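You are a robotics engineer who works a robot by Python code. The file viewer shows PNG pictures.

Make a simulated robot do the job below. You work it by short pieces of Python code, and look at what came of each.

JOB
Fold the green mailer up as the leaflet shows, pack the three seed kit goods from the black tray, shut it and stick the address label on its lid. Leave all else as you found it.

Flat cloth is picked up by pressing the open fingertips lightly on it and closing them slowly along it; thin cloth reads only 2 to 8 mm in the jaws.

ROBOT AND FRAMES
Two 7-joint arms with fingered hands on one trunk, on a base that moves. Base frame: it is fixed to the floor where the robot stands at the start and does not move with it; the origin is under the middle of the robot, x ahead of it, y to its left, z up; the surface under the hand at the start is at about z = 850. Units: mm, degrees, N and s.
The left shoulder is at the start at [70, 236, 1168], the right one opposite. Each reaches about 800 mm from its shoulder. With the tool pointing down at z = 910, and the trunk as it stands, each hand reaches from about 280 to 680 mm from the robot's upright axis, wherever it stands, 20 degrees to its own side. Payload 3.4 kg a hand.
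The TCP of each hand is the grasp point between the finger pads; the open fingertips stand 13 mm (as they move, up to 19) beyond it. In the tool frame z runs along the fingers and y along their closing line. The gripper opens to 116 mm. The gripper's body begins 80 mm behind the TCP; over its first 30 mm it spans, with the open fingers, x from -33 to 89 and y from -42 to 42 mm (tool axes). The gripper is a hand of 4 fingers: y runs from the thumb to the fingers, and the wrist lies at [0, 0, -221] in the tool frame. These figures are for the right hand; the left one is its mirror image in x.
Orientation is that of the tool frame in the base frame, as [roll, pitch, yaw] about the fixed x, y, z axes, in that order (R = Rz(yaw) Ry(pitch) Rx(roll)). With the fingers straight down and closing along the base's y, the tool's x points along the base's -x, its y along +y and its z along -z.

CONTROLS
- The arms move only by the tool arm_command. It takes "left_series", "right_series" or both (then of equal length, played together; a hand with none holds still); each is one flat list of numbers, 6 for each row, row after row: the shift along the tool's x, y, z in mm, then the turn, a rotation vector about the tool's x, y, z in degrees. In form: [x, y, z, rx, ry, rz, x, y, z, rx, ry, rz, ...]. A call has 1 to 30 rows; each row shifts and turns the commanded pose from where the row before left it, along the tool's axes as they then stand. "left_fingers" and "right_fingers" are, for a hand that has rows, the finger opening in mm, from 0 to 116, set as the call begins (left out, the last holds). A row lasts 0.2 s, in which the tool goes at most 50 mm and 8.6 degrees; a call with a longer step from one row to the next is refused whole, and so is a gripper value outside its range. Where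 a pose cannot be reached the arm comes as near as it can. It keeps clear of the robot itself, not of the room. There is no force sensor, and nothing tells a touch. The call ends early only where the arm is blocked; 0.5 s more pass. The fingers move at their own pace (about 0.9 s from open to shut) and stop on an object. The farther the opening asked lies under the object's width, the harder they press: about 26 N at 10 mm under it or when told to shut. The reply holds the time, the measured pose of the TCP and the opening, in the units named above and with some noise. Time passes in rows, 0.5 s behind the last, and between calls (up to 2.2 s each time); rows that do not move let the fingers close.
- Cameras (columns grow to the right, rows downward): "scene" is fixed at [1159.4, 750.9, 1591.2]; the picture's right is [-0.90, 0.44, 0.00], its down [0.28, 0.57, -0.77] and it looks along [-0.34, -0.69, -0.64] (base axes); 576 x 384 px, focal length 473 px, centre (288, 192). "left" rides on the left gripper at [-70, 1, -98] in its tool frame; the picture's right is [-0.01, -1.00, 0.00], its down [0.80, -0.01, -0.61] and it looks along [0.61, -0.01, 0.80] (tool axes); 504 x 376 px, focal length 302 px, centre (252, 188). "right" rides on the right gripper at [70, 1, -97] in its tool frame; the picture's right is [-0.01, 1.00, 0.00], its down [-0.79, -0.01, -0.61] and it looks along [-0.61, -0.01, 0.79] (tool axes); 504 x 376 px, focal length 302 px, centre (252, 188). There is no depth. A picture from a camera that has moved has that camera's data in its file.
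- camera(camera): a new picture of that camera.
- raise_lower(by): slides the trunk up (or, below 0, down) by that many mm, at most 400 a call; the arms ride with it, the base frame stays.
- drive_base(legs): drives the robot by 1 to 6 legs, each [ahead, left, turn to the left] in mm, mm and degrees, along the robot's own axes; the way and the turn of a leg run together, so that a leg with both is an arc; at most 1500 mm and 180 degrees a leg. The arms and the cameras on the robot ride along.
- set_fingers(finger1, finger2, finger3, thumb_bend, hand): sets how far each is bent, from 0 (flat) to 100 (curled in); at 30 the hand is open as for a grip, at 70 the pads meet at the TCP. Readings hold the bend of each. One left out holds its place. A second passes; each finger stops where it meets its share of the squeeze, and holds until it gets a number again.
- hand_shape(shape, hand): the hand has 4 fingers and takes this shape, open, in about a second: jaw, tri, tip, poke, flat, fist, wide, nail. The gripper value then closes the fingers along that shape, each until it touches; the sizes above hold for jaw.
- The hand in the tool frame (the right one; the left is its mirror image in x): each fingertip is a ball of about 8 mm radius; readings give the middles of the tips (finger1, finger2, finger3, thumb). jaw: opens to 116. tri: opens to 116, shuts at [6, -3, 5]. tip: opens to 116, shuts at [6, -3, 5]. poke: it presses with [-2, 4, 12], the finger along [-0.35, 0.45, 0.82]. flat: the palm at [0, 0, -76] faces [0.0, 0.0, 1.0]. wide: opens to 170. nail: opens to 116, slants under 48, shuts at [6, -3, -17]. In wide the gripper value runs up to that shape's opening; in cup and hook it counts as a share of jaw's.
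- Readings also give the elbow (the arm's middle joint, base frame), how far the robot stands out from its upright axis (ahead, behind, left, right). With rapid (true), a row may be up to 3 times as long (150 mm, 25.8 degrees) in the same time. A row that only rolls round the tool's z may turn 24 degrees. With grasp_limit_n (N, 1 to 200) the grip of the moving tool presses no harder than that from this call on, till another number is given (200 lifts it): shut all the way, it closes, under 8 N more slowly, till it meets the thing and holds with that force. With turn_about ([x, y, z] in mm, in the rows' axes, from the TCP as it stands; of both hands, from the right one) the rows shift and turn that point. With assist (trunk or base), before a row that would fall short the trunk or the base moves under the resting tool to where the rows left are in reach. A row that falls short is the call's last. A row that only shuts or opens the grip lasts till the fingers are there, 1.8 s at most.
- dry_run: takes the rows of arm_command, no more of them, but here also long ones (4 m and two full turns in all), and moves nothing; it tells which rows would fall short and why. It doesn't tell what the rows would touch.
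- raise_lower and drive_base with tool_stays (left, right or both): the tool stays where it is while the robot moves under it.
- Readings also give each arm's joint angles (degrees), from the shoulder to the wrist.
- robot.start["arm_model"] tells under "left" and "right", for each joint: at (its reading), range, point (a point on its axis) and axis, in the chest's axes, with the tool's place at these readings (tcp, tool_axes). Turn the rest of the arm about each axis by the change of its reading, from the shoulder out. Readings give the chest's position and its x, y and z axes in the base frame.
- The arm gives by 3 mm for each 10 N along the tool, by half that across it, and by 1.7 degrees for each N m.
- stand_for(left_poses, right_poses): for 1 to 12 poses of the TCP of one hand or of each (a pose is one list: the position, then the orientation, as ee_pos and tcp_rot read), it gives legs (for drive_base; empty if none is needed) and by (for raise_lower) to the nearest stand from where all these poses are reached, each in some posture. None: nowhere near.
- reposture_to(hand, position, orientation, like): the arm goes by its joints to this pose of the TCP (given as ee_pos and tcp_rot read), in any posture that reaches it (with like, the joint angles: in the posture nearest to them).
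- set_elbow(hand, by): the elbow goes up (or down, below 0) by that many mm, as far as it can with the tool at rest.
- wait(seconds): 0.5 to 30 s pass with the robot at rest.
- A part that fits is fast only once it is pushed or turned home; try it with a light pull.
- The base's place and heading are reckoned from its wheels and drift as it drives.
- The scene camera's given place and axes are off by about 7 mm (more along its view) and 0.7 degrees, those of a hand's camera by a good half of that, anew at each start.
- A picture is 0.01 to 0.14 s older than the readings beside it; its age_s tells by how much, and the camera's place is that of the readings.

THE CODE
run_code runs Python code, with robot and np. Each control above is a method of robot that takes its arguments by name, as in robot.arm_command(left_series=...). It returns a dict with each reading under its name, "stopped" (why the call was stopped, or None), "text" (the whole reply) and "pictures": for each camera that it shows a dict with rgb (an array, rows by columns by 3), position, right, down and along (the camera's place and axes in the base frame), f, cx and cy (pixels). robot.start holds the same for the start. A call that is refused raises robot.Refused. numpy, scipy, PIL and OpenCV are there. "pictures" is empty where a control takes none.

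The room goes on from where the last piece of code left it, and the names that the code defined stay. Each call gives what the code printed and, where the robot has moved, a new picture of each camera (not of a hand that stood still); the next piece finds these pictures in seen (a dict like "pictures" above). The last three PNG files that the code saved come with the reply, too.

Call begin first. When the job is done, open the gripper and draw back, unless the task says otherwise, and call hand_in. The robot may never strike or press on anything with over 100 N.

Request:
begin()

```text
The code runs in /workdir/runs/start0.
clock: 0.0
left_ee_pos: [443.9, 146.7, 1130.0]
left_tcp_rot: [-180.0, 0.0, 179.9]
left_gripper_width: 115.7
left_shape: jaw
left_bend: [30.0, 30.0, 30.0, 30.0]
left_fingertips: [[-19.2, 65.8, 4.7], [19.6, 64.9, 4.7], [19.3, -65.3, 5.0], [-19.0, -65.8, 4.5]]
left_joint angles: [99.7, 37.2, -68.9, 97.8, -77.7, 115.2, -25.2]
left_elbow: [299.5, 382.2, 1218.1]
right_ee_pos: [534.8, -232.9, 1119.1]
right_tcp_rot: [-180.0, -0.1, 180.0]
right_gripper_width: 115.9
right_shape: jaw
right_bend: [30.0, 30.0, 30.0, 30.0]
right_fingertips: [[18.5, 66.2, 4.7], [-18.6, 65.9, 5.0], [-18.5, -66.3, 5.4], [18.4, -66.1, 4.7]]
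right_joint angles: [98.3, 37.7, -70.5, 75.1, -89.8, 115.3, 128.6]
right_elbow: [297.7, -381.2, 1211.3]
trunk travel left (down, up): [-675.0, 265.0]
robot x, y, heading: [-1.2, 4.0, -0.0]
stands out: [586.0, 263.0, 452.0, 455.0]
chest position: [3.7, -0.1, 1168.3]
chest axes: [[1.0, 0.0, -0.0032], [0.0, 1.0, 0.0002], [0.0032, -0.0002, 1.0]]
at 0 s; pictures: scene, right, left
```

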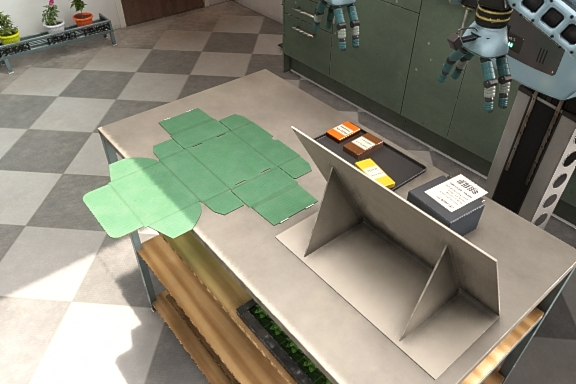

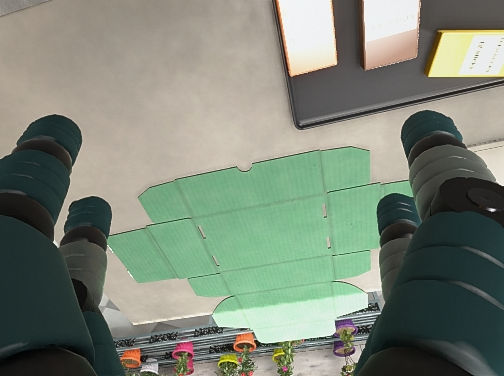

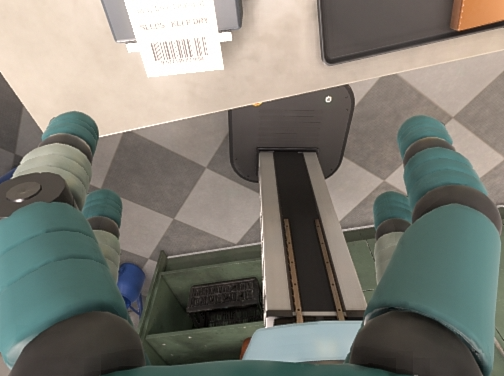

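```python
import json
from PIL import Image
s=robot.start
for k,v in s.items():
    if k=='pictures':
        for c,p in v.items():
            print(c,{a:(b if a!='rgb' else b.shape) for a,b in p.items()})
    elif k!='text': print(k,v)
for c,p in s['pictures'].items():
    im=Image.fromarray(p['rgb']); im.resize((im.width*3,im.height*3),Image.LANCZOS).save(f'{c}_0.png')
```

```text
stopped None
clock 0.0
left_ee_pos [443.9, 146.7, 1130.0]
left_tcp_rot [-180.0, 0.0, 179.9]
left_gripper_width 115.7
left_shape jaw
left_bend [30.0, 30.0, 30.0, 30.0]
left_fingertips [[-19.2, 65.8, 4.7], [19.6, 64.9, 4.7], [19.3, -65.3, 5.0], [-19.0, -65.8, 4.5]]
left_joint angles [99.7, 37.2, -68.9, 97.8, -77.7, 115.2, -25.2]
left_elbow [299.5, 382.2, 1218.1]
right_ee_pos [534.8, -232.9, 1119.1]
right_tcp_rot [-180.0, -0.1, 180.0]
right_gripper_width 115.9
right_shape jaw
right_bend [30.0, 30.0, 30.0, 30.0]
right_fingertips [[18.5, 66.2, 4.7], [-18.6, 65.9, 5.0], [-18.5, -66.3, 5.4], [18.4, -66.1, 4.7]]
right_joint angles [98.3, 37.7, -70.5, 75.1, -89.8, 115.3, 128.6]
right_elbow [297.7, -381.2, 1211.3]
trunk travel left (down, up) [-675.0, 265.0]
robot x, y, heading [-1.2, 4.0, -0.0]
stands out [586.0, 263.0, 452.0, 455.0]
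chest position [3.7, -0.1, 1168.3]
chest axes [[1.0, 0.0, -0.0032], [0.0, 1.0, 0.0002], [0.0032, -0.0002, 1.0]]
scene {'position': array([1159.4,  750.9, 1591.2]), 'right': array([-0.8959,  0.4442,  0.    ]), 'down': array([ 0.2844,  0.5737, -0.7681]), 'along': array([-0.3412, -0.6881, -0.6404]), 'f': 473.3, 'cx': 288.0, 'cy': 192.0, 'age_s': 0.016, 'rgb': (384, 576, 3)}
right {'position': array([ 465.7, -231.4, 1215.2]), 'right': array([ 8.4e-03,  1.0e+00, -1.0e-04]), 'down': array([ 0.7953, -0.0066,  0.6061]), 'along': array([ 0.6061, -0.0052, -0.7954]), 'f': 302.5, 'cx': 252.0, 'cy': 188.0, 'age_s': 0.034, 'rgb': (376, 504, 3)}
left {'position': array([ 513.8,  146.5, 1225.9]), 'right': array([ 8.6e-03, -1.0e+00,  1.0e-04]), 'down': array([-0.7951, -0.0068,  0.6065]), 'along': array([-0.6065, -0.0053, -0.7951]), 'f': 302.5, 'cx': 252.0, 'cy': 188.0, 'age_s': 0.047, 'rgb': (376, 504, 3)}
arm_model {'left': {'at': [99.71, 37.17, -68.95, 97.78, -77.74, 115.22, -25.2], 'range': [[-66.0, 170.0], [-23.0, 147.0], [-147.0, 147.0], [2.0, 144.0], [-164.0, 164.0], [-115.0, 115.0], [-172.0, 172.0]], 'point': [[66.3, 169.4, 0.3], [66.3, 236.3, 0.3], [130.7, 285.9, 11.5], [295.1, 380.2, 50.6], [356.5, 315.0, 97.8], [435.6, 146.1, 186.2], [435.9, 146.1, 131.2]], 'axis': [[0.0, -1.0, 0.0002], [-0.1718, 0.0002, 0.9851], [-0.785, -0.6042, -0.1368], [0.3742, -0.2864, -0.882], [-0.3829, 0.8185, -0.4282], [0.9048, 0.4258, 0.0048], [-0.0054, 0.0002, 1.0]], 'slides': [False, False, False, False, False, False, False], 'tcp': [436.8, 146.1, -35.2], 'tool_axes': [[-1.0, 0.0001, -0.0054], [0.0001, 1.0, -0.0002], [0.0054, -0.0002, -1.0]]}, 'right': {'at': [98.29, 37.71, -70.52, 75.11, -89.83, 115.28, 128.55], 'range': [[-66.0, 170.0], [-23.0, 147.0], [-147.0, 147.0], [2.0, 144.0], [-164.0, 164.0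], [-115.0, 115.0], [-172.0, 172.0]], 'point': [[66.3, -169.0, 0.3], [66.3, -235.9, 0.4], [130.5, -286.0, 9.9], [295.2, -381.8, 44.2], [381.5, -349.5, 86.2], [527.0, -233.1, 175.1], [527.3, -233.2, 120.1]], 'axis': [[0.0, -1.0, 0.0002], [0.1474, -0.0002, -0.9891], [0.7825, -0.6117, 0.1167], [-0.3407, -0.2637, 0.9024], [0.7048, 0.5637, 0.4308], [-0.6233, 0.782, -0.0036], [0.0054, -0.0003, -1.0]], 'slides': [False, False, False, False, False, False, False], 'tcp': [528.2, -233.2, -46.3], 'tool_axes': [[-1.0, 0.0, -0.0054], [0.0, 1.0, -0.0003], [0.0054, -0.0003, -1.0]]}}
at 0 s; pictures: scene_0.png, right_0.png, left_0.png
```

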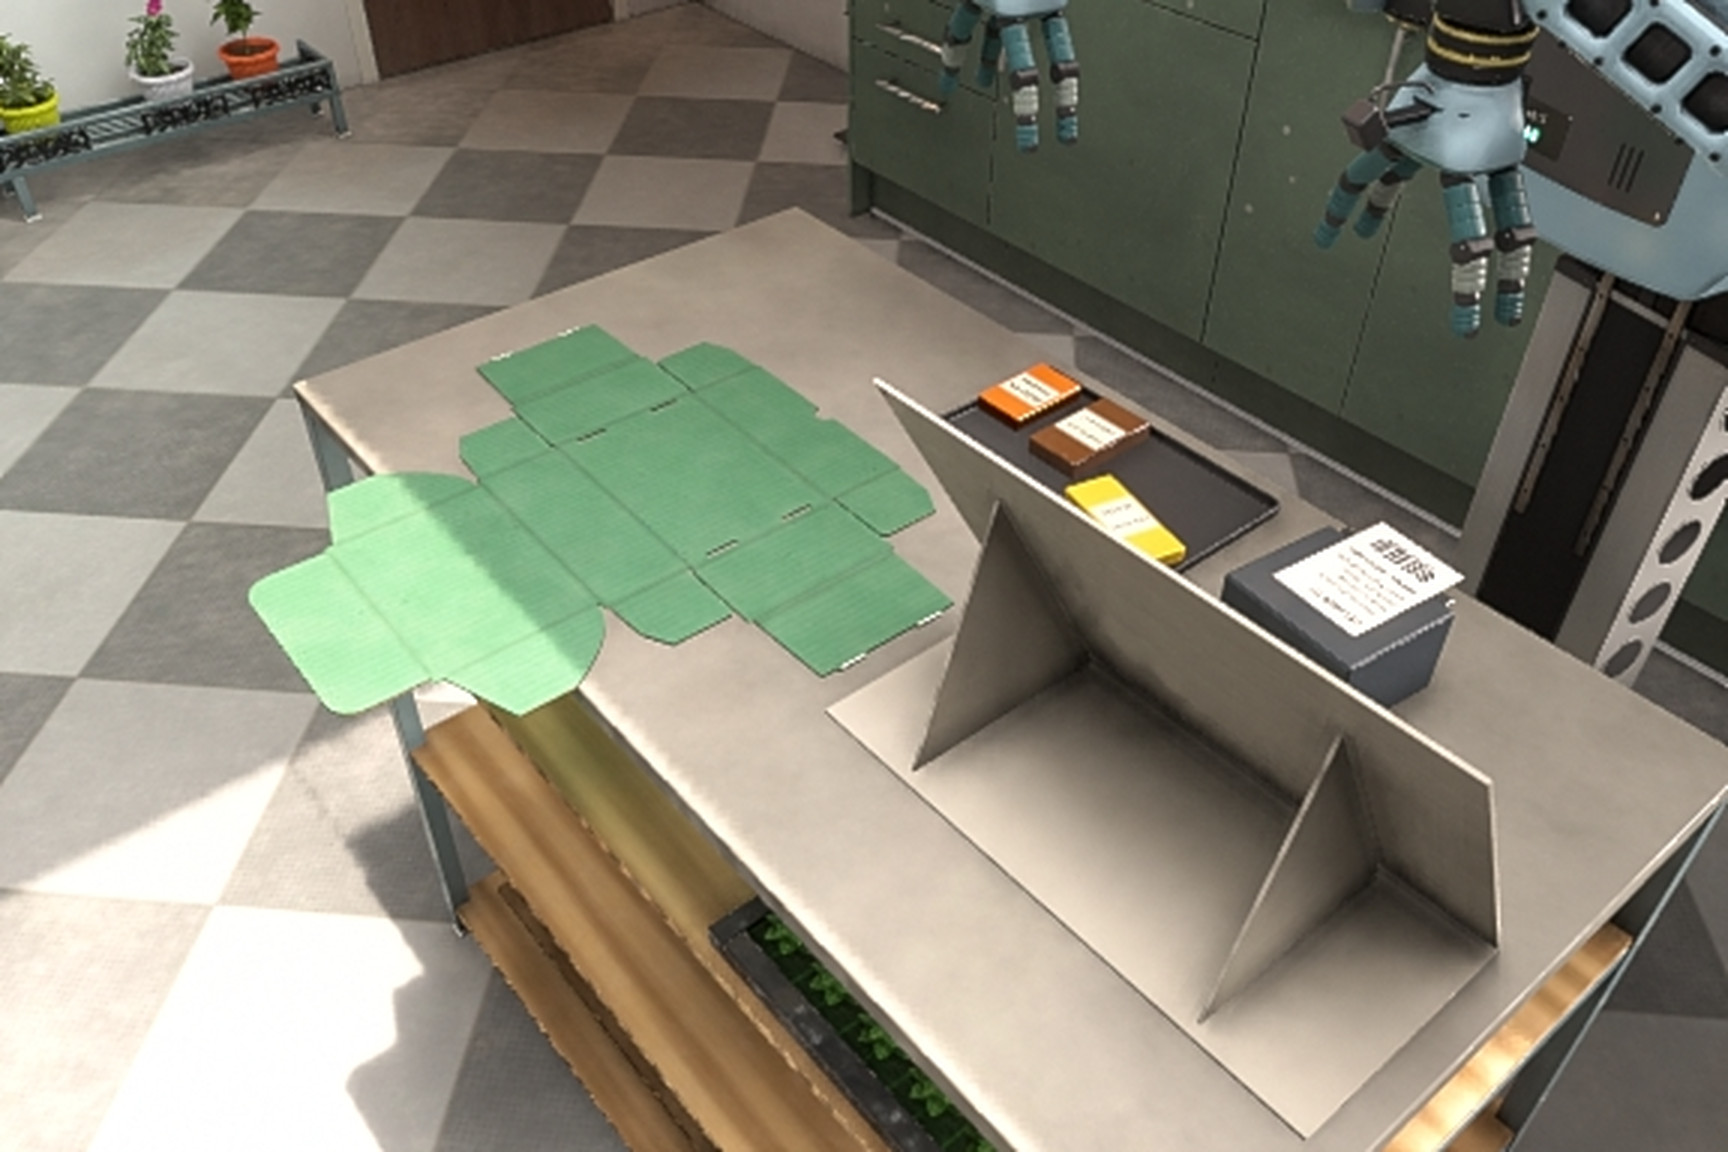

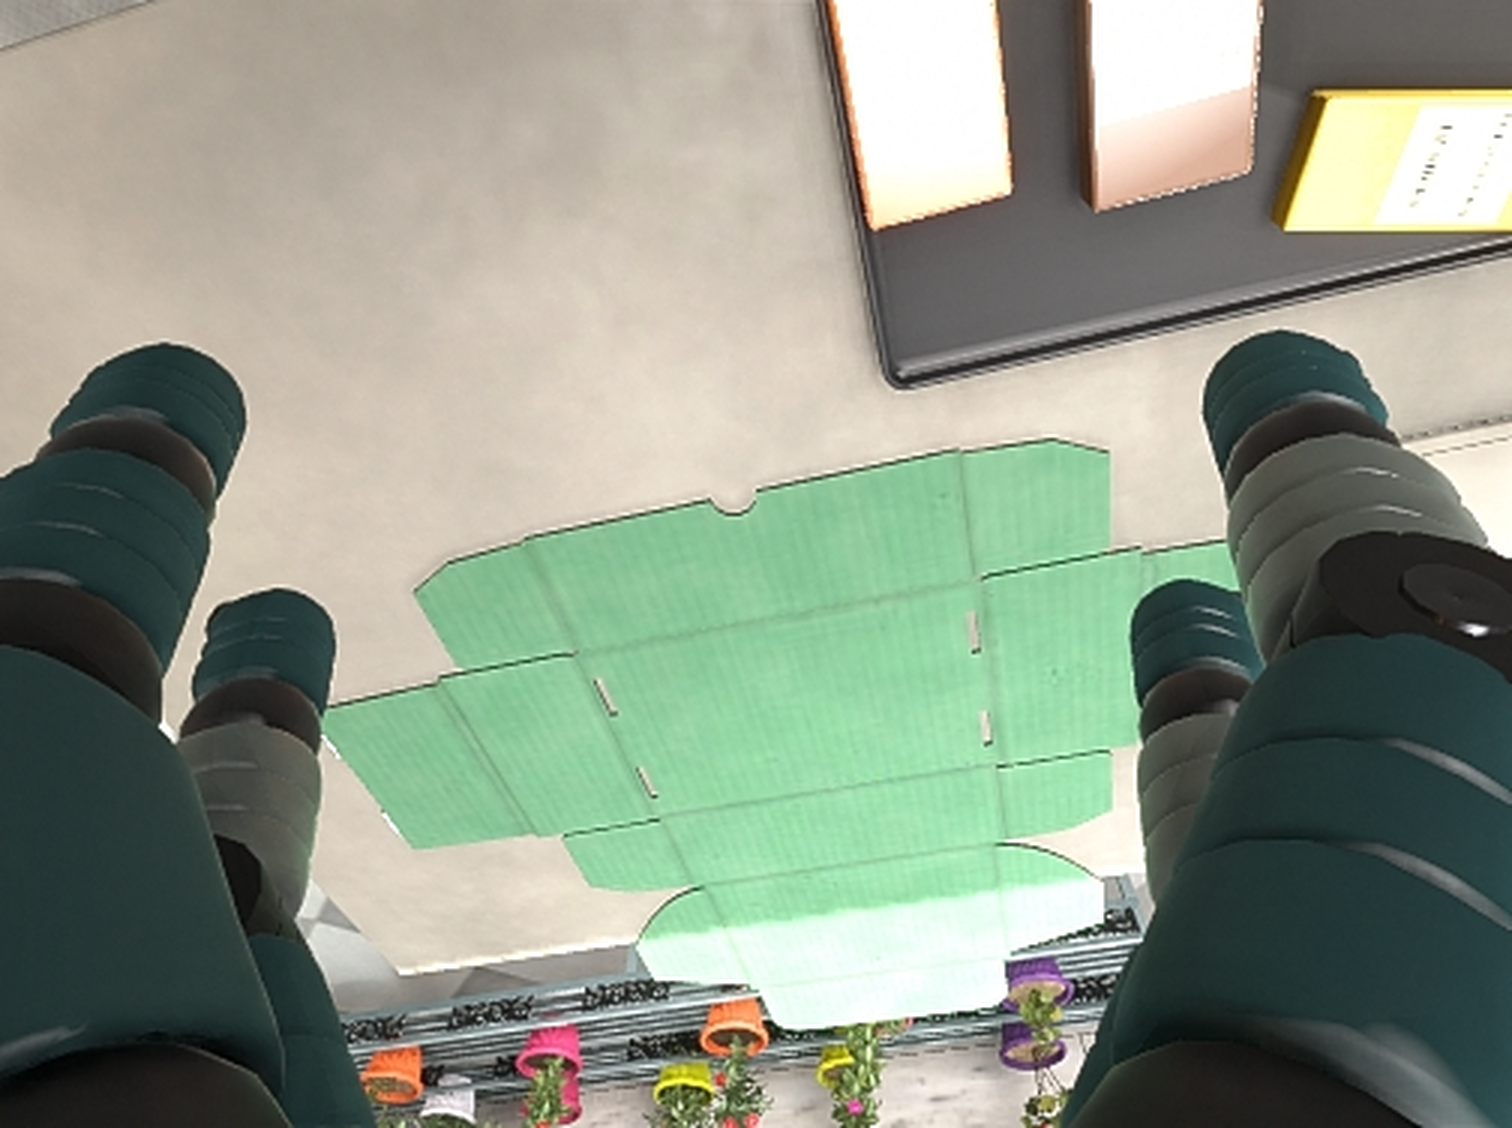

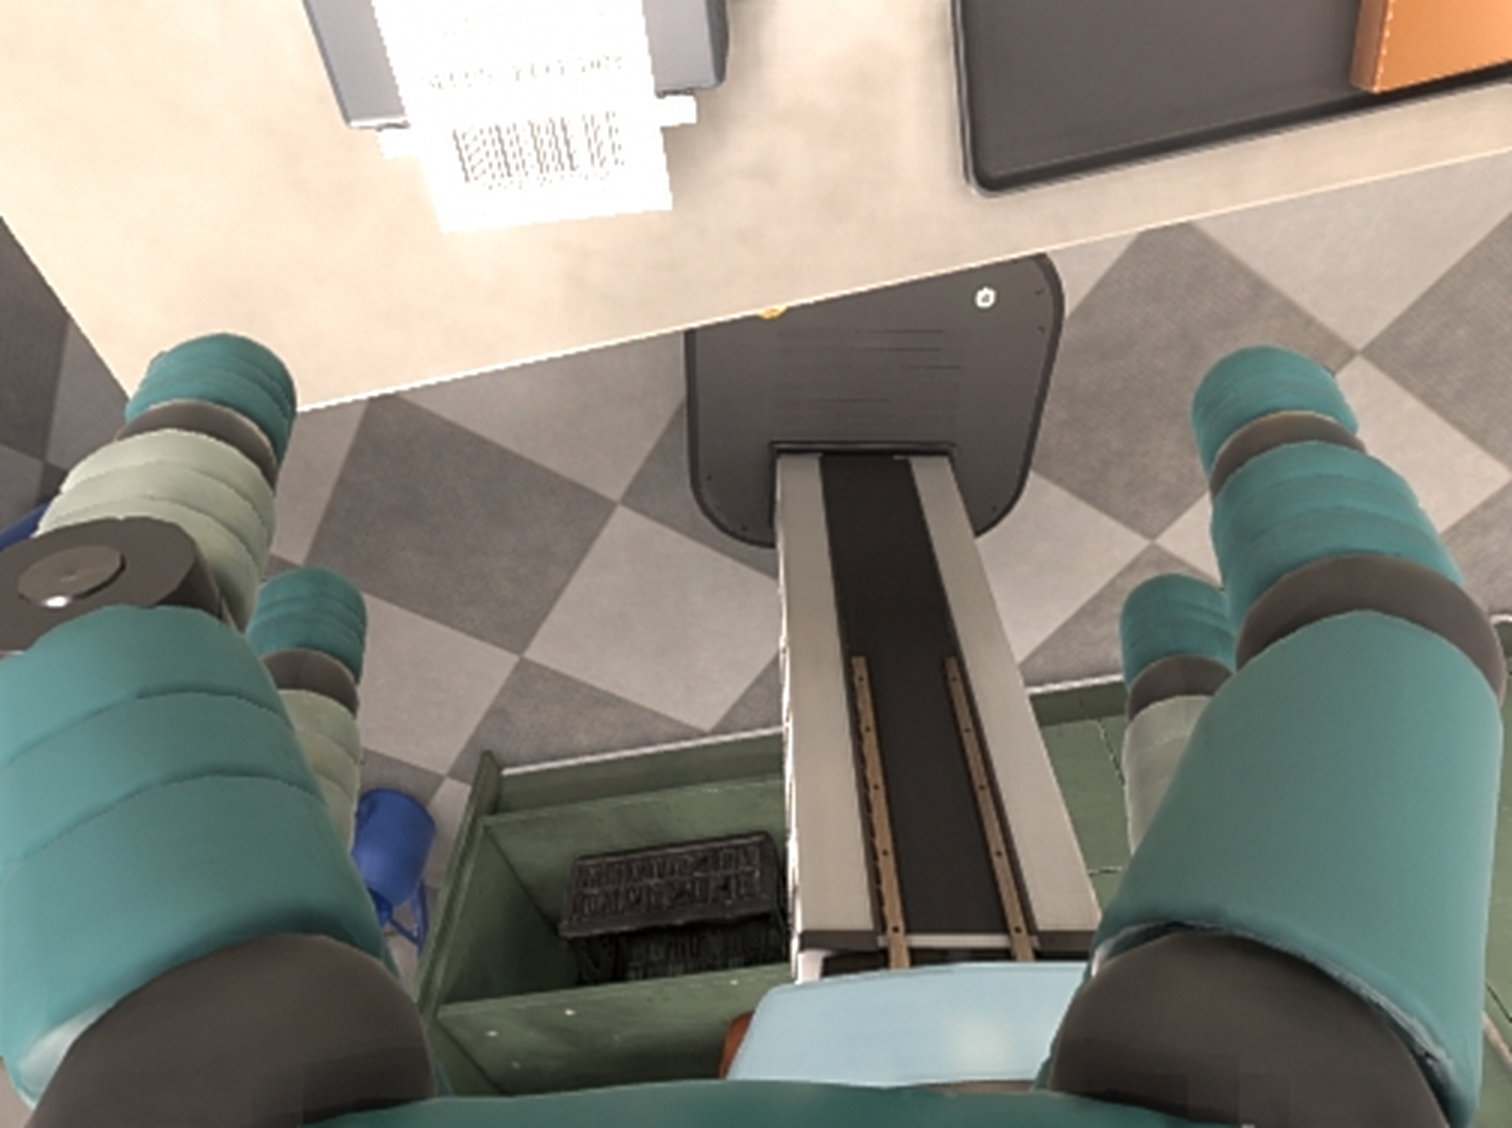

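```python
import numpy as np, cv2, time
from scipy.spatial.transform import Rotation as Rot, Slerp
from PIL import Image, ImageDraw
np.set_printoptions(precision=1,suppress=True,linewidth=160)
ST={'r':robot.start}
def upd(r):
    if 'left_ee_pos' in r: ST['r']=r
    return r
def rpy(a): return Rot.from_euler('xyz',a,degrees=True).as_matrix()
def torpy(R): return Rot.from_matrix(R).as_euler('xyz',degrees=True)
def pose(h):
    r=ST['r']; return np.array(r[h+'_ee_pos'],float), rpy(r[h+'_tcp_rot'])
def ray(p,u,v):
    d=np.array(p['along'])+np.array(p['right'])*(u-p['cx'])/p['f']+np.array(p['down'])*(v-p['cy'])/p['f']
    return np.array(p['position'],float), d/np.linalg.norm(d)
def onz(p,u,v,z=850):
    o,d=ray(p,u,v); return o+d*(z-o[2])/d[2]
def proj(p,X):
    d=np.array(X,float)-p['position']; z=d@p['along']
    return np.stack([p['cx']+p['f']*(d@p['right'])/z, p['cy']+p['f']*(d@p['down'])/z],-1)
def tri(obs):
    A=np.zeros((3,3));b=np.zeros(3)
    for p,u,v in obs:
        o,d=ray(p,u,v);M=np.eye(3)-np.outer(d,d);A+=M;b+=M@o
    X=np.linalg.solve(A,b)
    return X,[float(np.round(np.linalg.norm(proj(p,X)-[u,v]),1)) for p,u,v in obs]
def show(p,name,k=3,crop=None,rot=False):
    im=Image.fromarray(p['rgb'])
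    if crop: im=im.crop(crop)
    im=im.resize((int(im.width*k),int(im.height*k)),Image.LANCZOS)
    if rot: im=im.rotate(180)
    im.save(name+'.png')
P0=robot.start['pictures']
sc=P0['scene']
for n,(u,v) in dict(tab1=(295,383),tab2=(797,207),tab3=(1728,740),standA=(826,711),standB=(1305,1137),standC=(1498,948),
   b1=(693,391),b2=(836,500),b3=(696,568),b4=(556,447),lidtip1=(250,595),lidtip2=(335,713),tray1=(1280,510),tray2=(1180,572)).items():
    print(n,onz(sc,u/3,v/3))
pr=P0['right']
for n,(u,v) in dict(b1=(577,654),b2=(980,578),b3=(997,767),b4=(660,820),tray=(890,388)).items(): print(n,onz(pr,u/3,v/3))
for n,a,b in [('b1',(693,391),(577,654)),('b2',(836,500),(980,578)),('b3',(696,568),(997,767)),('b4',(556,447),(660,820))]:
    print(n,tri([(sc,a[0]/3,a[1]/3),(pr,b[0]/3,b[1]/3)]))
for z in (1000,1050,1100):
    print(z,onz(sc,876/3,380/3,z),onz(sc,1492/3,782/3,z))
```

```text
tab1 [1130.6 -554.6  850. ]
tab2 [ 532.5 -692.1  850. ]
tab3 [291.8 393.5 850. ]
standA [857.9  80.3 850. ]
standB [761.2 496.9 850. ]
standC [572.2 452.  850. ]
b1 [ 788.5 -368.9  850. ]
b2 [ 740.4 -149.   850. ]
b3 [ 883.5 -115.9  850. ]
b4 [ 935.1 -335.8  850. ]
lidtip1 [1216.4 -243.   850. ]
lidtip2 [1180.2  -77.2  850. ]
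tray1 [403.2  34.3 850. ]
tray2 [530.7  64.7 850. ]
b1 [ 805.1 -332.3  850. ]
b2 [ 753.9 -119.2  850. ]
b3 [900.8 -88.1 850. ]
b4 [ 950.9 -297.4  850. ]
tray [ 646.9 -173.9  850. ]
b1 (array([ 796. , -332.4,  867.5]), [2.4, 4.2])
b2 (array([ 746.6, -126.1,  864.9]), [1.8, 3.1])
b3 (array([887.5, -95.2, 864.5]), [1.4, 1.8])
b4 (array([ 938.5, -299.4,  866.9]), [2.8, 4.1])
1000 [ 730.1  -93.8 1000. ] [ 612.   429.8 1000. ]
1050 [ 766.4  -22.4 1050. ] [ 658.3  456.9 1050. ]
1100 [ 802.7   49.  1100. ] [ 704.6  484.1 1100. ]
at 0 s; pictures: none, as the robot has not moved
```

```python
CMD={h:pose(h) for h in ('left','right')}
def sync(h=None):
    for k in ([h] if h else ['left','right']): CMD[k]=pose(k)
def mkrows(p0,R0,wps,step=45.,rstep=8.,n=None):
    rows=[];p,R=p0.copy(),R0.copy()
    for wi,(p1,R1) in enumerate(wps):
        p1=np.array(p1,float)
        rv=Rot.from_matrix(R.T@R1).as_rotvec()
        k=max(1,int(np.ceil(max(np.linalg.norm(p1-p)/step,np.degrees(np.linalg.norm(rv))/rstep)-1e-9)))
        if n is not None: k=n[wi]
        dp=(p1-p)/k; dR=Rot.from_rotvec(rv/k).as_matrix()
        for i in range(k):
            rows.append(np.r_[R.T@dp,np.degrees(rv/k)]); p=p+dp; R=R@dR
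    return rows,p,R
def nrows(p0,R0,p1,R1,step,rstep):
    return max(1,int(np.ceil(max(np.linalg.norm(np.array(p1)-p0)/step,np.degrees(np.linalg.norm(Rot.from_matrix(R0.T@R1).as_rotvec()))/rstep)-1e-9)))
def report(hs=('left','right')):
    r=ST['r']
    for h in hs:
        p,R=pose(h)
        print(f" {h}: p={p} err={p-CMD[h][0]} rerr={np.degrees(Rot.from_matrix(R@CMD[h][1].T).as_rotvec())} w={r[h+'_gripper_width']} q={np.array(r[h+'_joint angles'])}")
def play(rowsd,fing={},quiet=False,**kw):
    n=max(len(v) for v in rowsd.values())
    for h in rowsd: rowsd[h]=list(rowsd[h])+[np.zeros(6)]*(n-len(rowsd[h]))
    for i in range(0,n,30):
        a=dict(kw)
        for h,v in rowsd.items():
            a[h+'_series']=[float(x) for x in np.concatenate(v[i:i+30])]
            if fing.get(h) is not None and i==0: a[h+'_fingers']=float(fing[h])
        r=upd(robot.arm_command(**a))
        for h,v in rowsd.items():
            p,R=CMD[h]
            for row in v[i:i+30]:
                p=p+R@row[:3]; R=R@Rot.from_rotvec(np.radians(row[3:])).as_matrix()
            CMD[h]=(p,R)
        if r['stopped']:
            print('STOPPED',r['stopped']); report(rowsd.keys())
            for h in rowsd: sync(h)
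            return False
    if not quiet: report(rowsd.keys())
    return True
def path(h,wps,f=None,step=45.,rstep=8.,quiet=False,**kw):
    wps=[(w[0],w[1]) if (isinstance(w,tuple) and len(w)==2) else (w,CMD[h][1]) for w in wps]
    rows,_,_=mkrows(*CMD[h],wps,step,rstep)
    return play({h:rows},{h:f},quiet,**kw)
def go(h,p=None,R=None,f=None,**kw):
    return path(h,[(CMD[h][0] if p is None else p,CMD[h][1] if R is None else R)],f,**kw)
def path2(L,Rr,fl=None,fr=None,step=45.,rstep=8.,quiet=False,**kw):
    ns=[];a=CMD['left'];b=CMD['right']
    for wl,wr in zip(L,Rr):
        ns.append(max(nrows(*a,*wl,step,rstep),nrows(*b,*wr,step,rstep)));a=(np.array(wl[0],float),wl[1]);b=(np.array(wr[0],float),wr[1])
    rl,_,_=mkrows(*CMD['left'],L,n=ns); rr,_,_=mkrows(*CMD['right'],Rr,n=ns)
    return play({'left':rl,'right':rr},{'left':fl,'right':fr},quiet,**kw)
def dry(h,wps):
    rows,_,_=mkrows(*CMD[h],wps,n=[1]*len(wps))
    r=robot.dry_run(**{h+'_series':[float(x) for x in np.concatenate(rows)]})
    print(r['text']); return r
def Rz(a): return Rot.from_euler('z',a,degrees=True).as_matrix()
def Ry(a): return Rot.from_euler('y',a,degrees=True).as_matrix()
def Rx(a): return Rot.from_euler('x',a,degrees=True).as_matrix()
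def snap(c):
    return robot.camera(camera=c)['pictures'][c]
CAMT={'left':np.array([-70,1,-98.]),'right':np.array([70,1,-97.])}
Rv=Rz(13)@Ry(-20)@rpy([180,0,0])
pv=np.array([440,200,1160.])-Rv@CAMT['left']
print(pv,Rv@np.array([.61,0,.8]))
p0,R0=CMD['left']
dry('left',[((p0+pv)/2,Rz(-85)@R0),(pv,Rv)])
dry('left',[((p0+pv)/2,Rz(95)@R0),(pv,Rv)])
```

```text
[ 536.5  223.3 1091.9] [ 0.8  0.2 -0.5]
left hand would fall short: row 2 (row 2: joint 7 at its end (1 is at the shoulder); short by 26.0 mm and 34.0 degrees; another posture of the arm reaches the last pose; with assist the robot looks for a place from which the rows are in reach)
left fingertips at the last pose, as now bent (base frame): [[534.0, 155.0, 1081.0], [569.0, 163.0, 1094.0], [539.0, 291.0, 1094.0], [504.0, 283.0, 1081.0]]
every row is in reach
left fingertips at the last pose, as now bent (base frame): [[534.0, 155.0, 1081.0], [569.0, 163.0, 1094.0], [539.0, 291.0, 1094.0], [504.0, 283.0, 1081.0]]
at 0 s; pictures: scene
```

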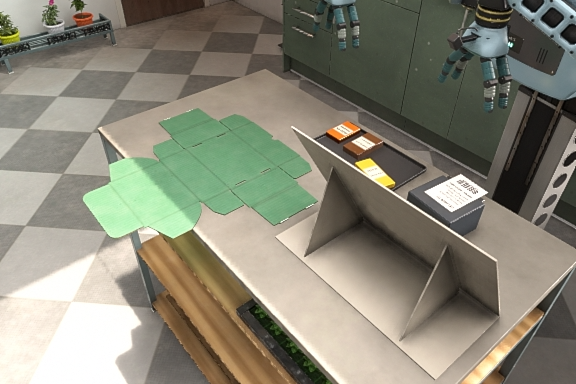

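```python
path('left',[((p0+pv)/2+[0,0,20],Rz(95)@R0),(pv,Rv)])
pl=snap('left'); show(pl,'a',3,rot=True)
```

```text
left: p=[ 535.7  222.9 1094. ] err=[-0.8 -0.4  2.1] rerr=[0.1 0.  0. ] w=115.7 q=[ 117.7   48.9 -100.6  101.   -88.6   88.2  153.8]
at 6 s; pictures: scene, left, a.png
```

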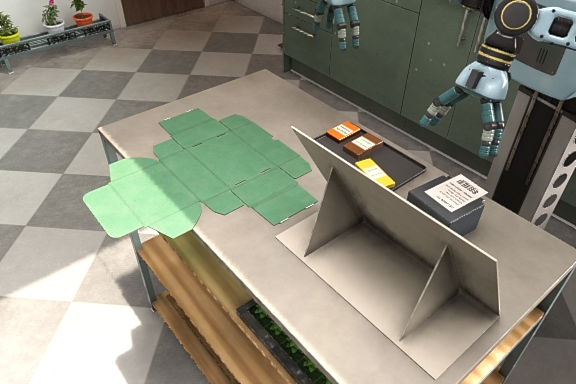

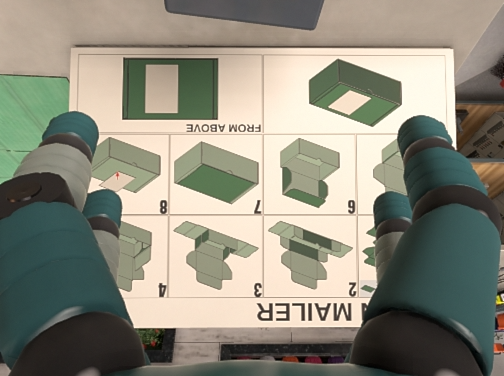

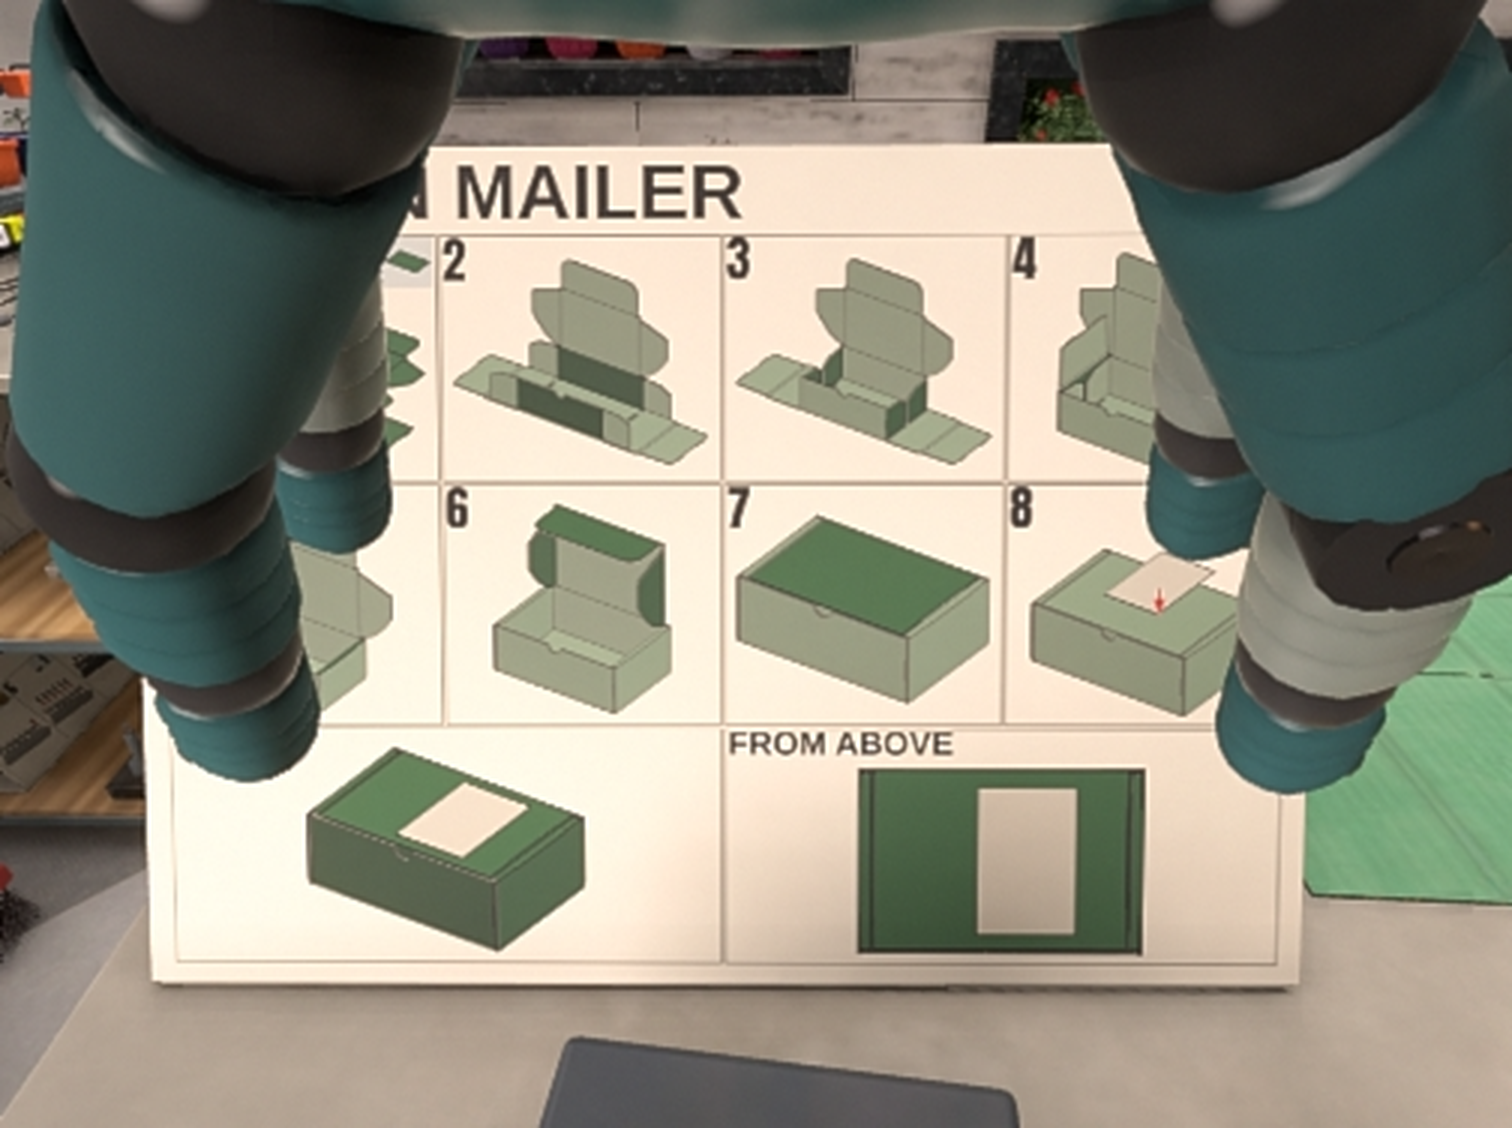

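```python
al=np.array(pl['along']); rt=np.array(pl['right']); dn=np.array(pl['down'])
pbase=pv+al*130+dn*30
go('left',pbase+rt*120); pa=snap('left'); show(pa,'a',4,crop=(90,0,414,376),rot=True)
go('left',pbase-rt*100); pb=snap('left'); show(pb,'b',4,crop=(90,0,414,376),rot=True)
go('left',pbase-rt*90-dn*70-al*20); pc=snap('left'); show(pc,'c',4,crop=(90,0,414,376),rot=True)
```

```text
left: p=[ 628.4  370.6 1050. ] err=[-2.3  1.2  2.8] rerr=[ 0.2  0.  -0. ] w=115.7 q=[ 107.9   50.5 -101.5   70.9  -91.2   79.1  123.3]
 left: p=[ 683.9  152.3 1051.8] err=[ 1.9 -3.2  5. ] rerr=[-0.   0.1  0.1] w=115.7 q=[ 104.3   13.1 -100.3   45.9  -89.6   80.6  135.9]
 left: p=[ 627.1  148.9 1003.7] err=[ 0.5 -3.6  5. ] rerr=[-0.   0.1  0.1] w=115.7 q=[ 105.2   26.3 -105.    75.1  -92.5   76.1  152.4]
at 11 s; pictures: scene, left, a.png, b.png, c.png
```

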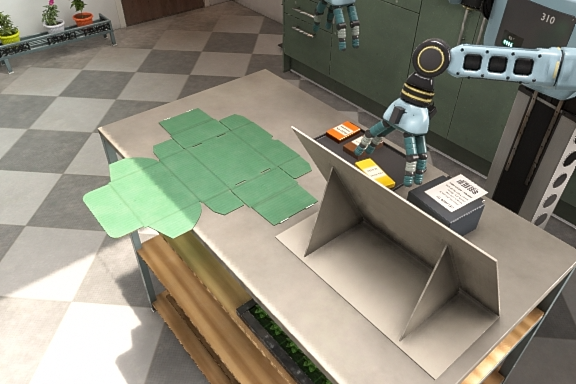

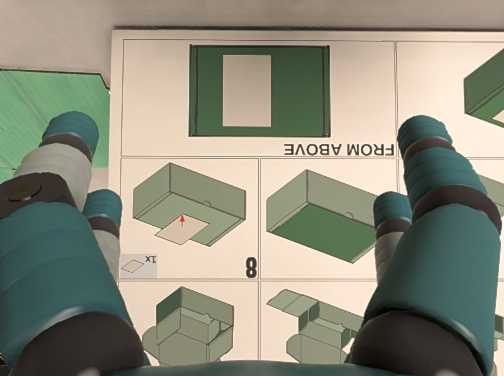

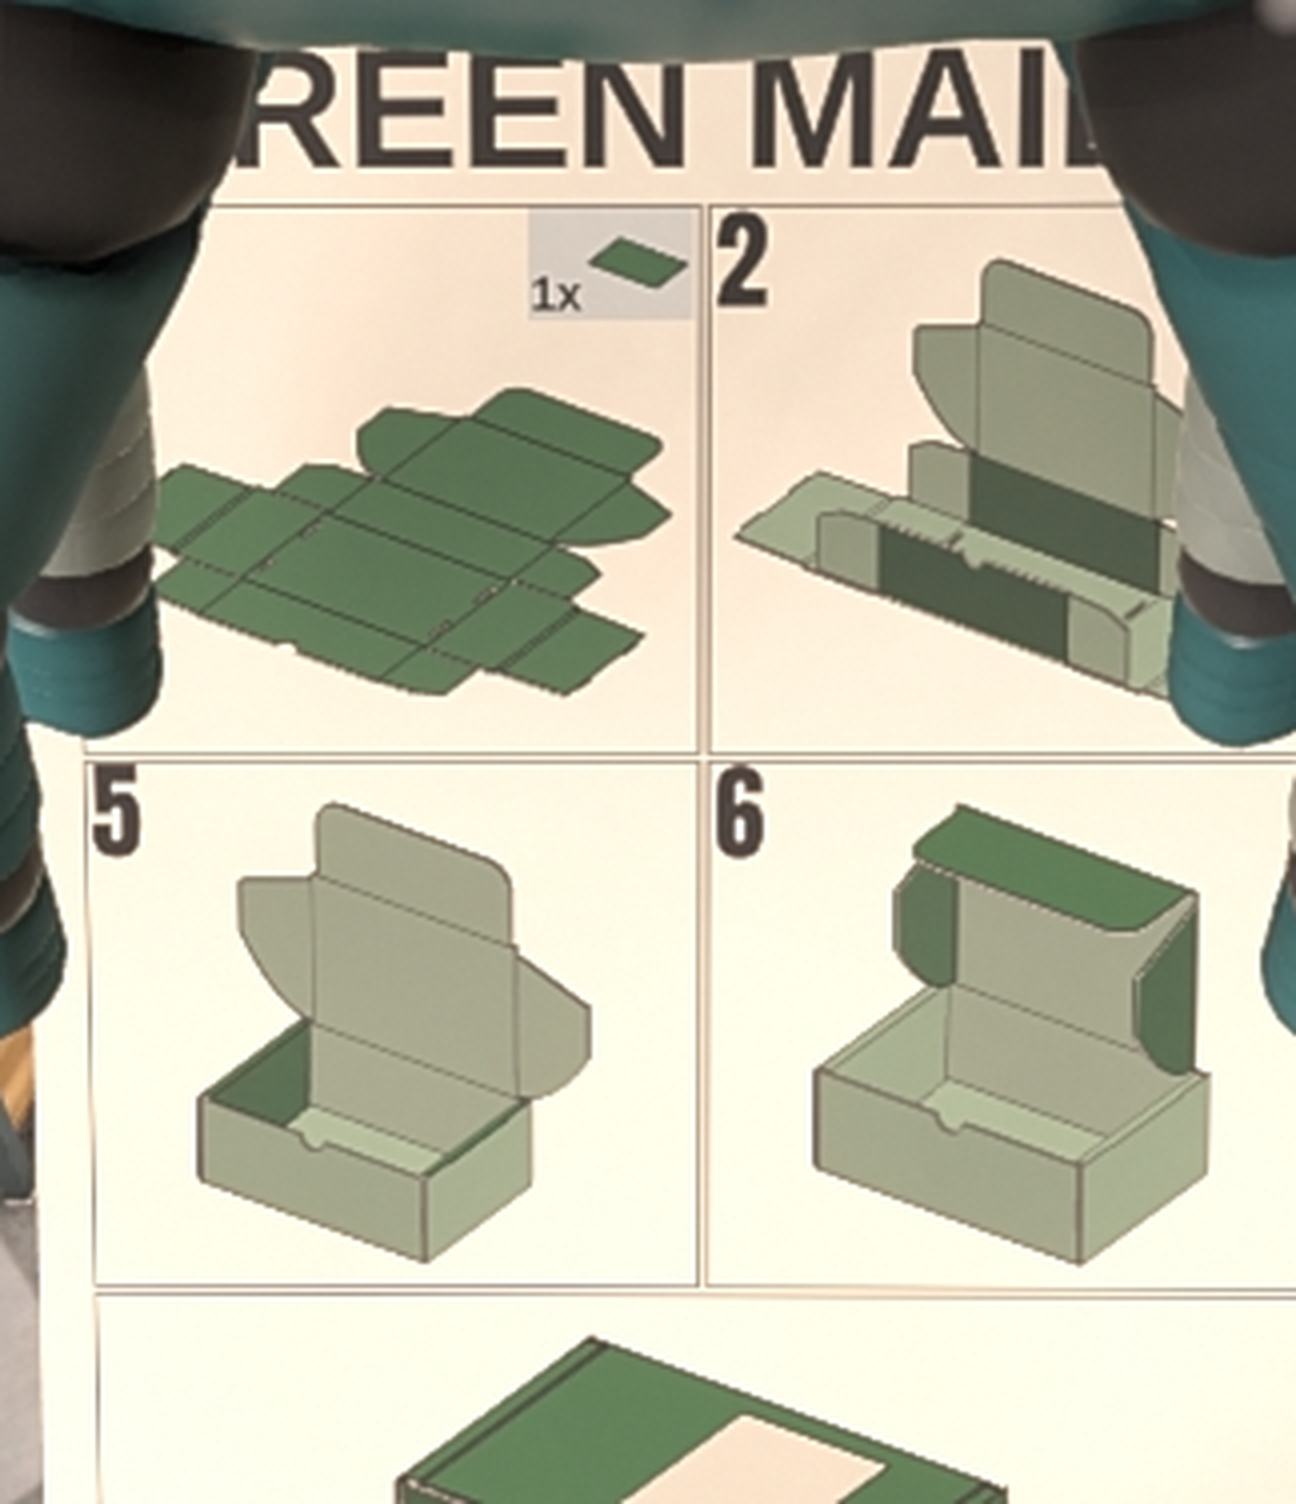

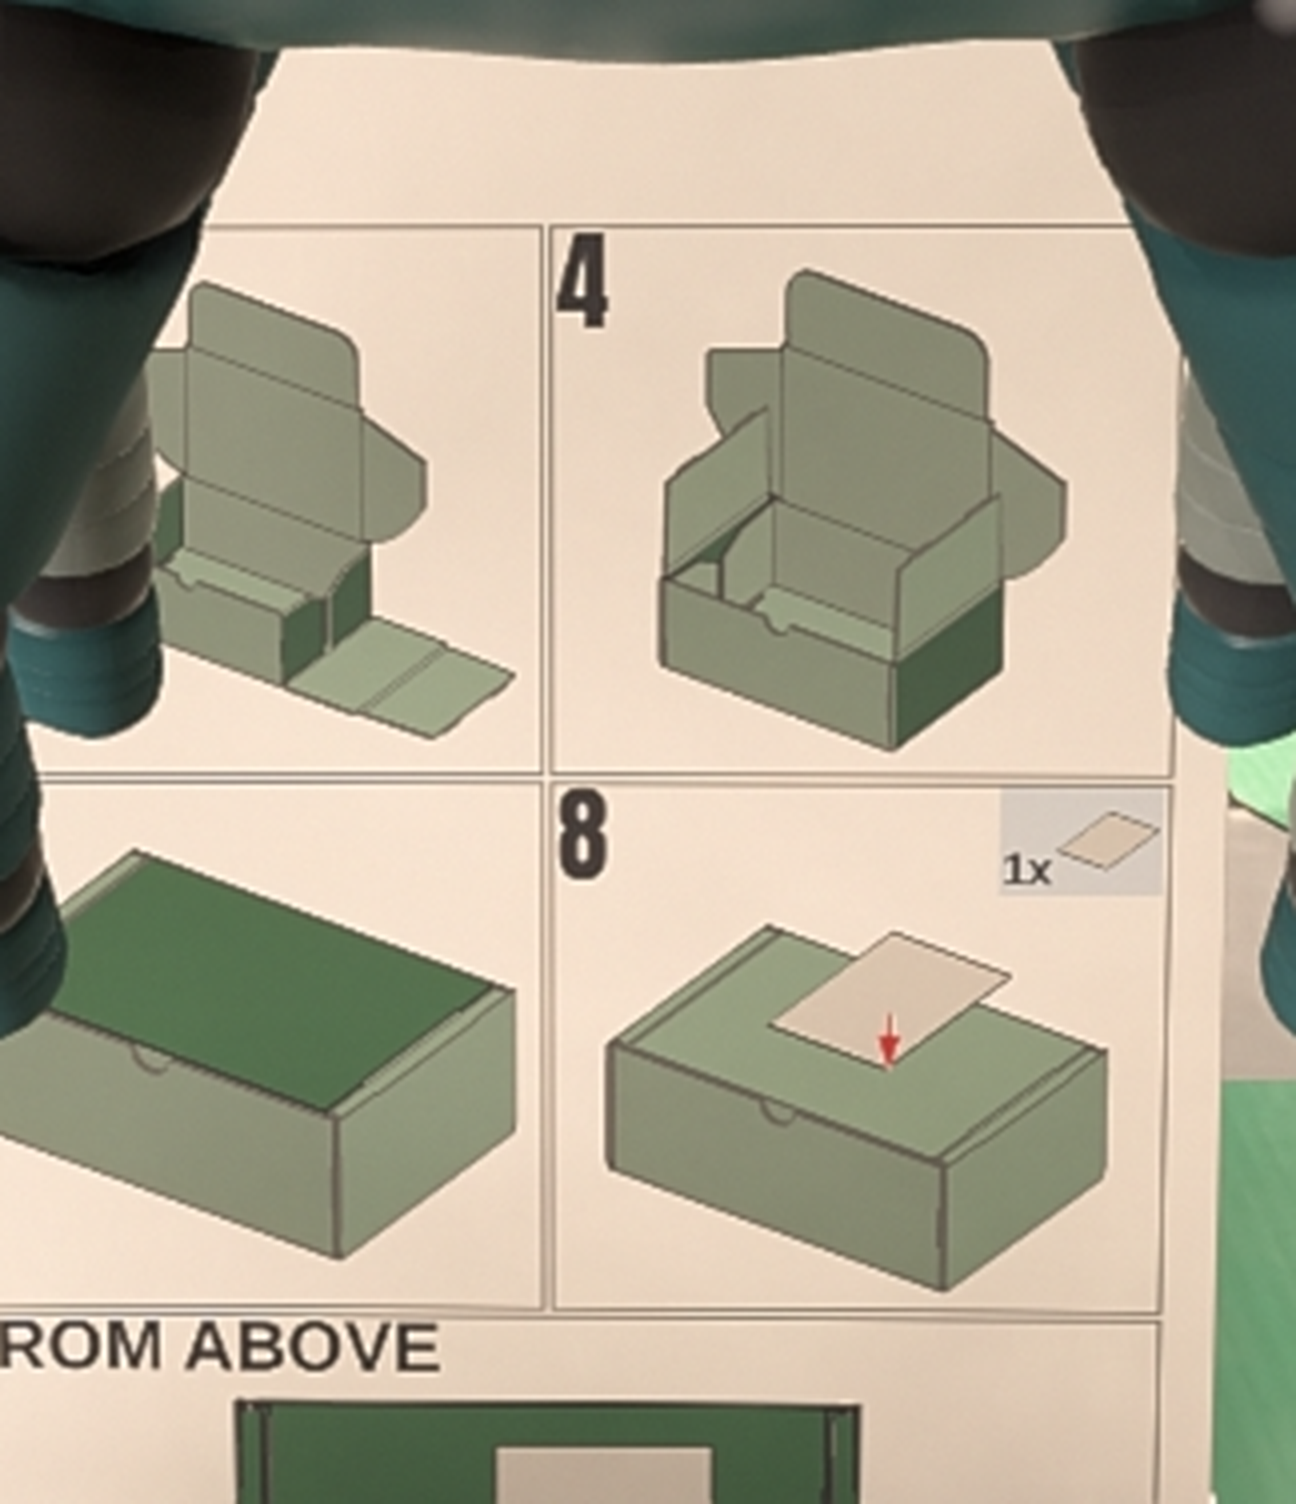

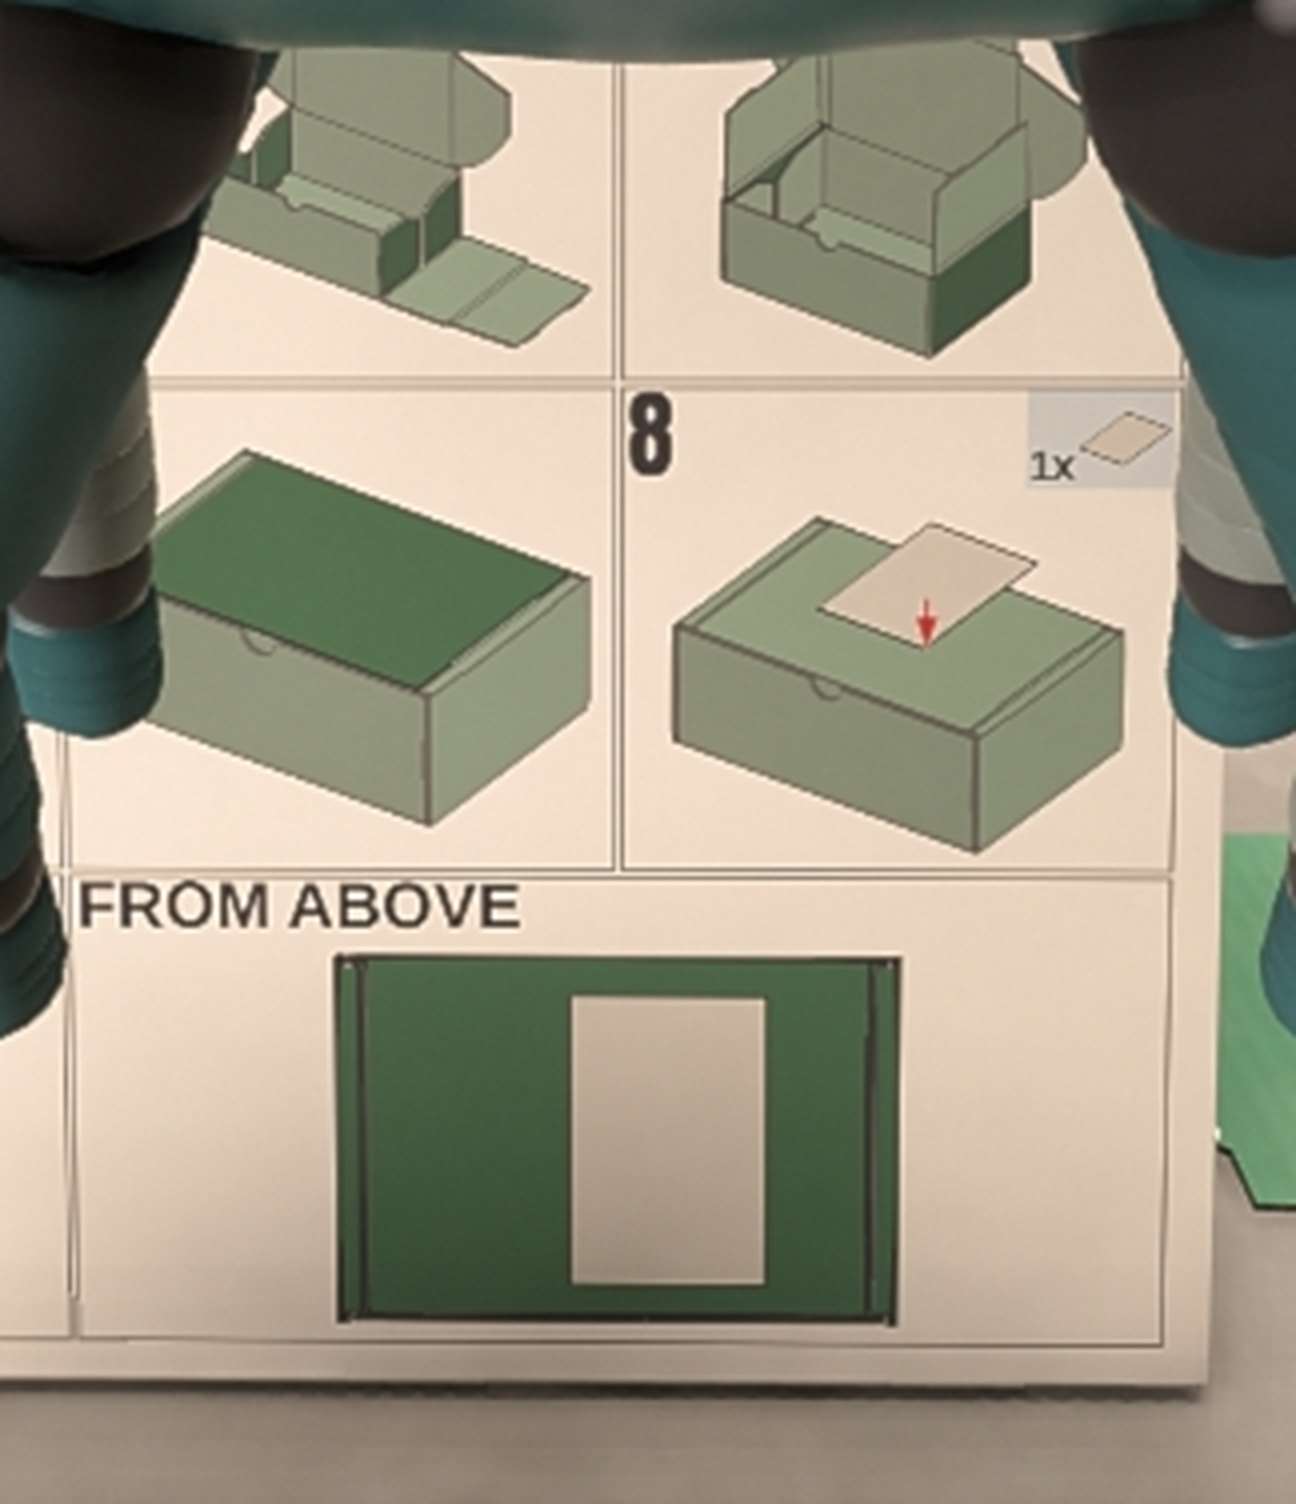

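```python
LEAF=pc
r=upd(robot.wait(seconds=1)); report(); print(r['text'])
Rd=Rz(13)@rpy([180,0,0])
go('left',[480,200,1130],Rv)
go('left',[450,170,1080],Rz(13)@Ry(25)@rpy([180,0,0]))
pl1=snap('left'); show(pl1,'a',3,rot=True)
r=upd(robot.wait(seconds=1)); report(); print(r['chest position'])
```

```text
 left: p=[ 627.1  149.  1003.8] err=[ 0.5 -3.5  5.1] rerr=[-0.   0.1  0.1] w=115.7 q=[ 105.2   26.3 -105.    75.1  -92.5   76.1  152.4]
 right: p=[ 534.8 -233.1 1119. ] err=[ 0.  -0.2 -0.1] rerr=[0. 0. 0.] w=115.9 q=[ 98.3  37.8 -70.5  75.2 -89.8 115.3 128.6]
clock: 12.1
left_ee_pos: [627.1, 149.0, 1003.8]
left_tcp_rot: [-180.0, -19.9, 13.1]
left_gripper_width: 115.7
left_shape: jaw
left_bend: [30.0, 30.0, 30.0, 30.0]
left_fingertips: [[-19.2, 65.8, 4.7], [19.6, 64.9, 4.7], [19.3, -65.3, 5.0], [-19.0, -65.8, 4.5]]
left_joint angles: [105.2, 26.3, -105.0, 75.1, -92.5, 76.1, 152.4]
left_elbow: [321.6, 333.4, 1230.3]
right_ee_pos: [534.8, -233.1, 1119.0]
right_tcp_rot: [-180.0, -0.1, 180.0]
right_gripper_width: 115.9
right_shape: jaw
right_bend: [30.0, 30.0, 30.0, 30.0]
right_fingertips: [[18.5, 66.2, 4.7], [-18.6, 65.9, 5.0], [-18.5, -66.3, 5.4], [18.4, -66.1, 4.7]]
right_joint angles: [98.3, 37.8, -70.5, 75.2, -89.8, 115.3, 128.6]
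right_elbow: [297.7, -381.2, 1211.3]
trunk travel left (down, up): [-675.0, 265.0]
robot x, y, heading: [-1.2, 4.0, -0.0]
stands out: [672.0, 263.0, 405.0, 456.0]
chest position: [4.1, -0.3, 1168.4]
chest axes: [[1.0, 0.0, -0.0035], [0.0, 1.0, 0.0003], [0.0035, -0.0003, 1.0]]
 left: p=[ 483.   199.4 1132.1] err=[ 3.  -0.6  2.1] rerr=[0.1 0.  0.2] w=115.7 q=[124.3  49.7 -98.2 109.3 -82.4  93.7 161.2]
 left: p=[ 447.1  169.3 1081.7] err=[-2.9 -0.7  1.7] rerr=[-0.   0.2  0.2] w=115.7 q=[ 115.    35.  -106.6   78.9  -48.8  106.3  148. ]
 left: p=[ 447.3  169.4 1081.4] err=[-2.7 -0.6  1.4] rerr=[-0.   0.1  0.2] w=115.7 q=[ 115.    35.  -106.6   78.9  -48.8  106.3  147.9]
 right: p=[ 534.8 -232.9 1119. ] err=[ 0.   0.  -0.1] rerr=[0. 0. 0.] w=115.9 q=[ 98.4  37.6 -70.5  74.9 -89.8 115.5 128.5]
[3.6, -0.9, 1168.0]
at 18 s; pictures: scene, left, a.png
```

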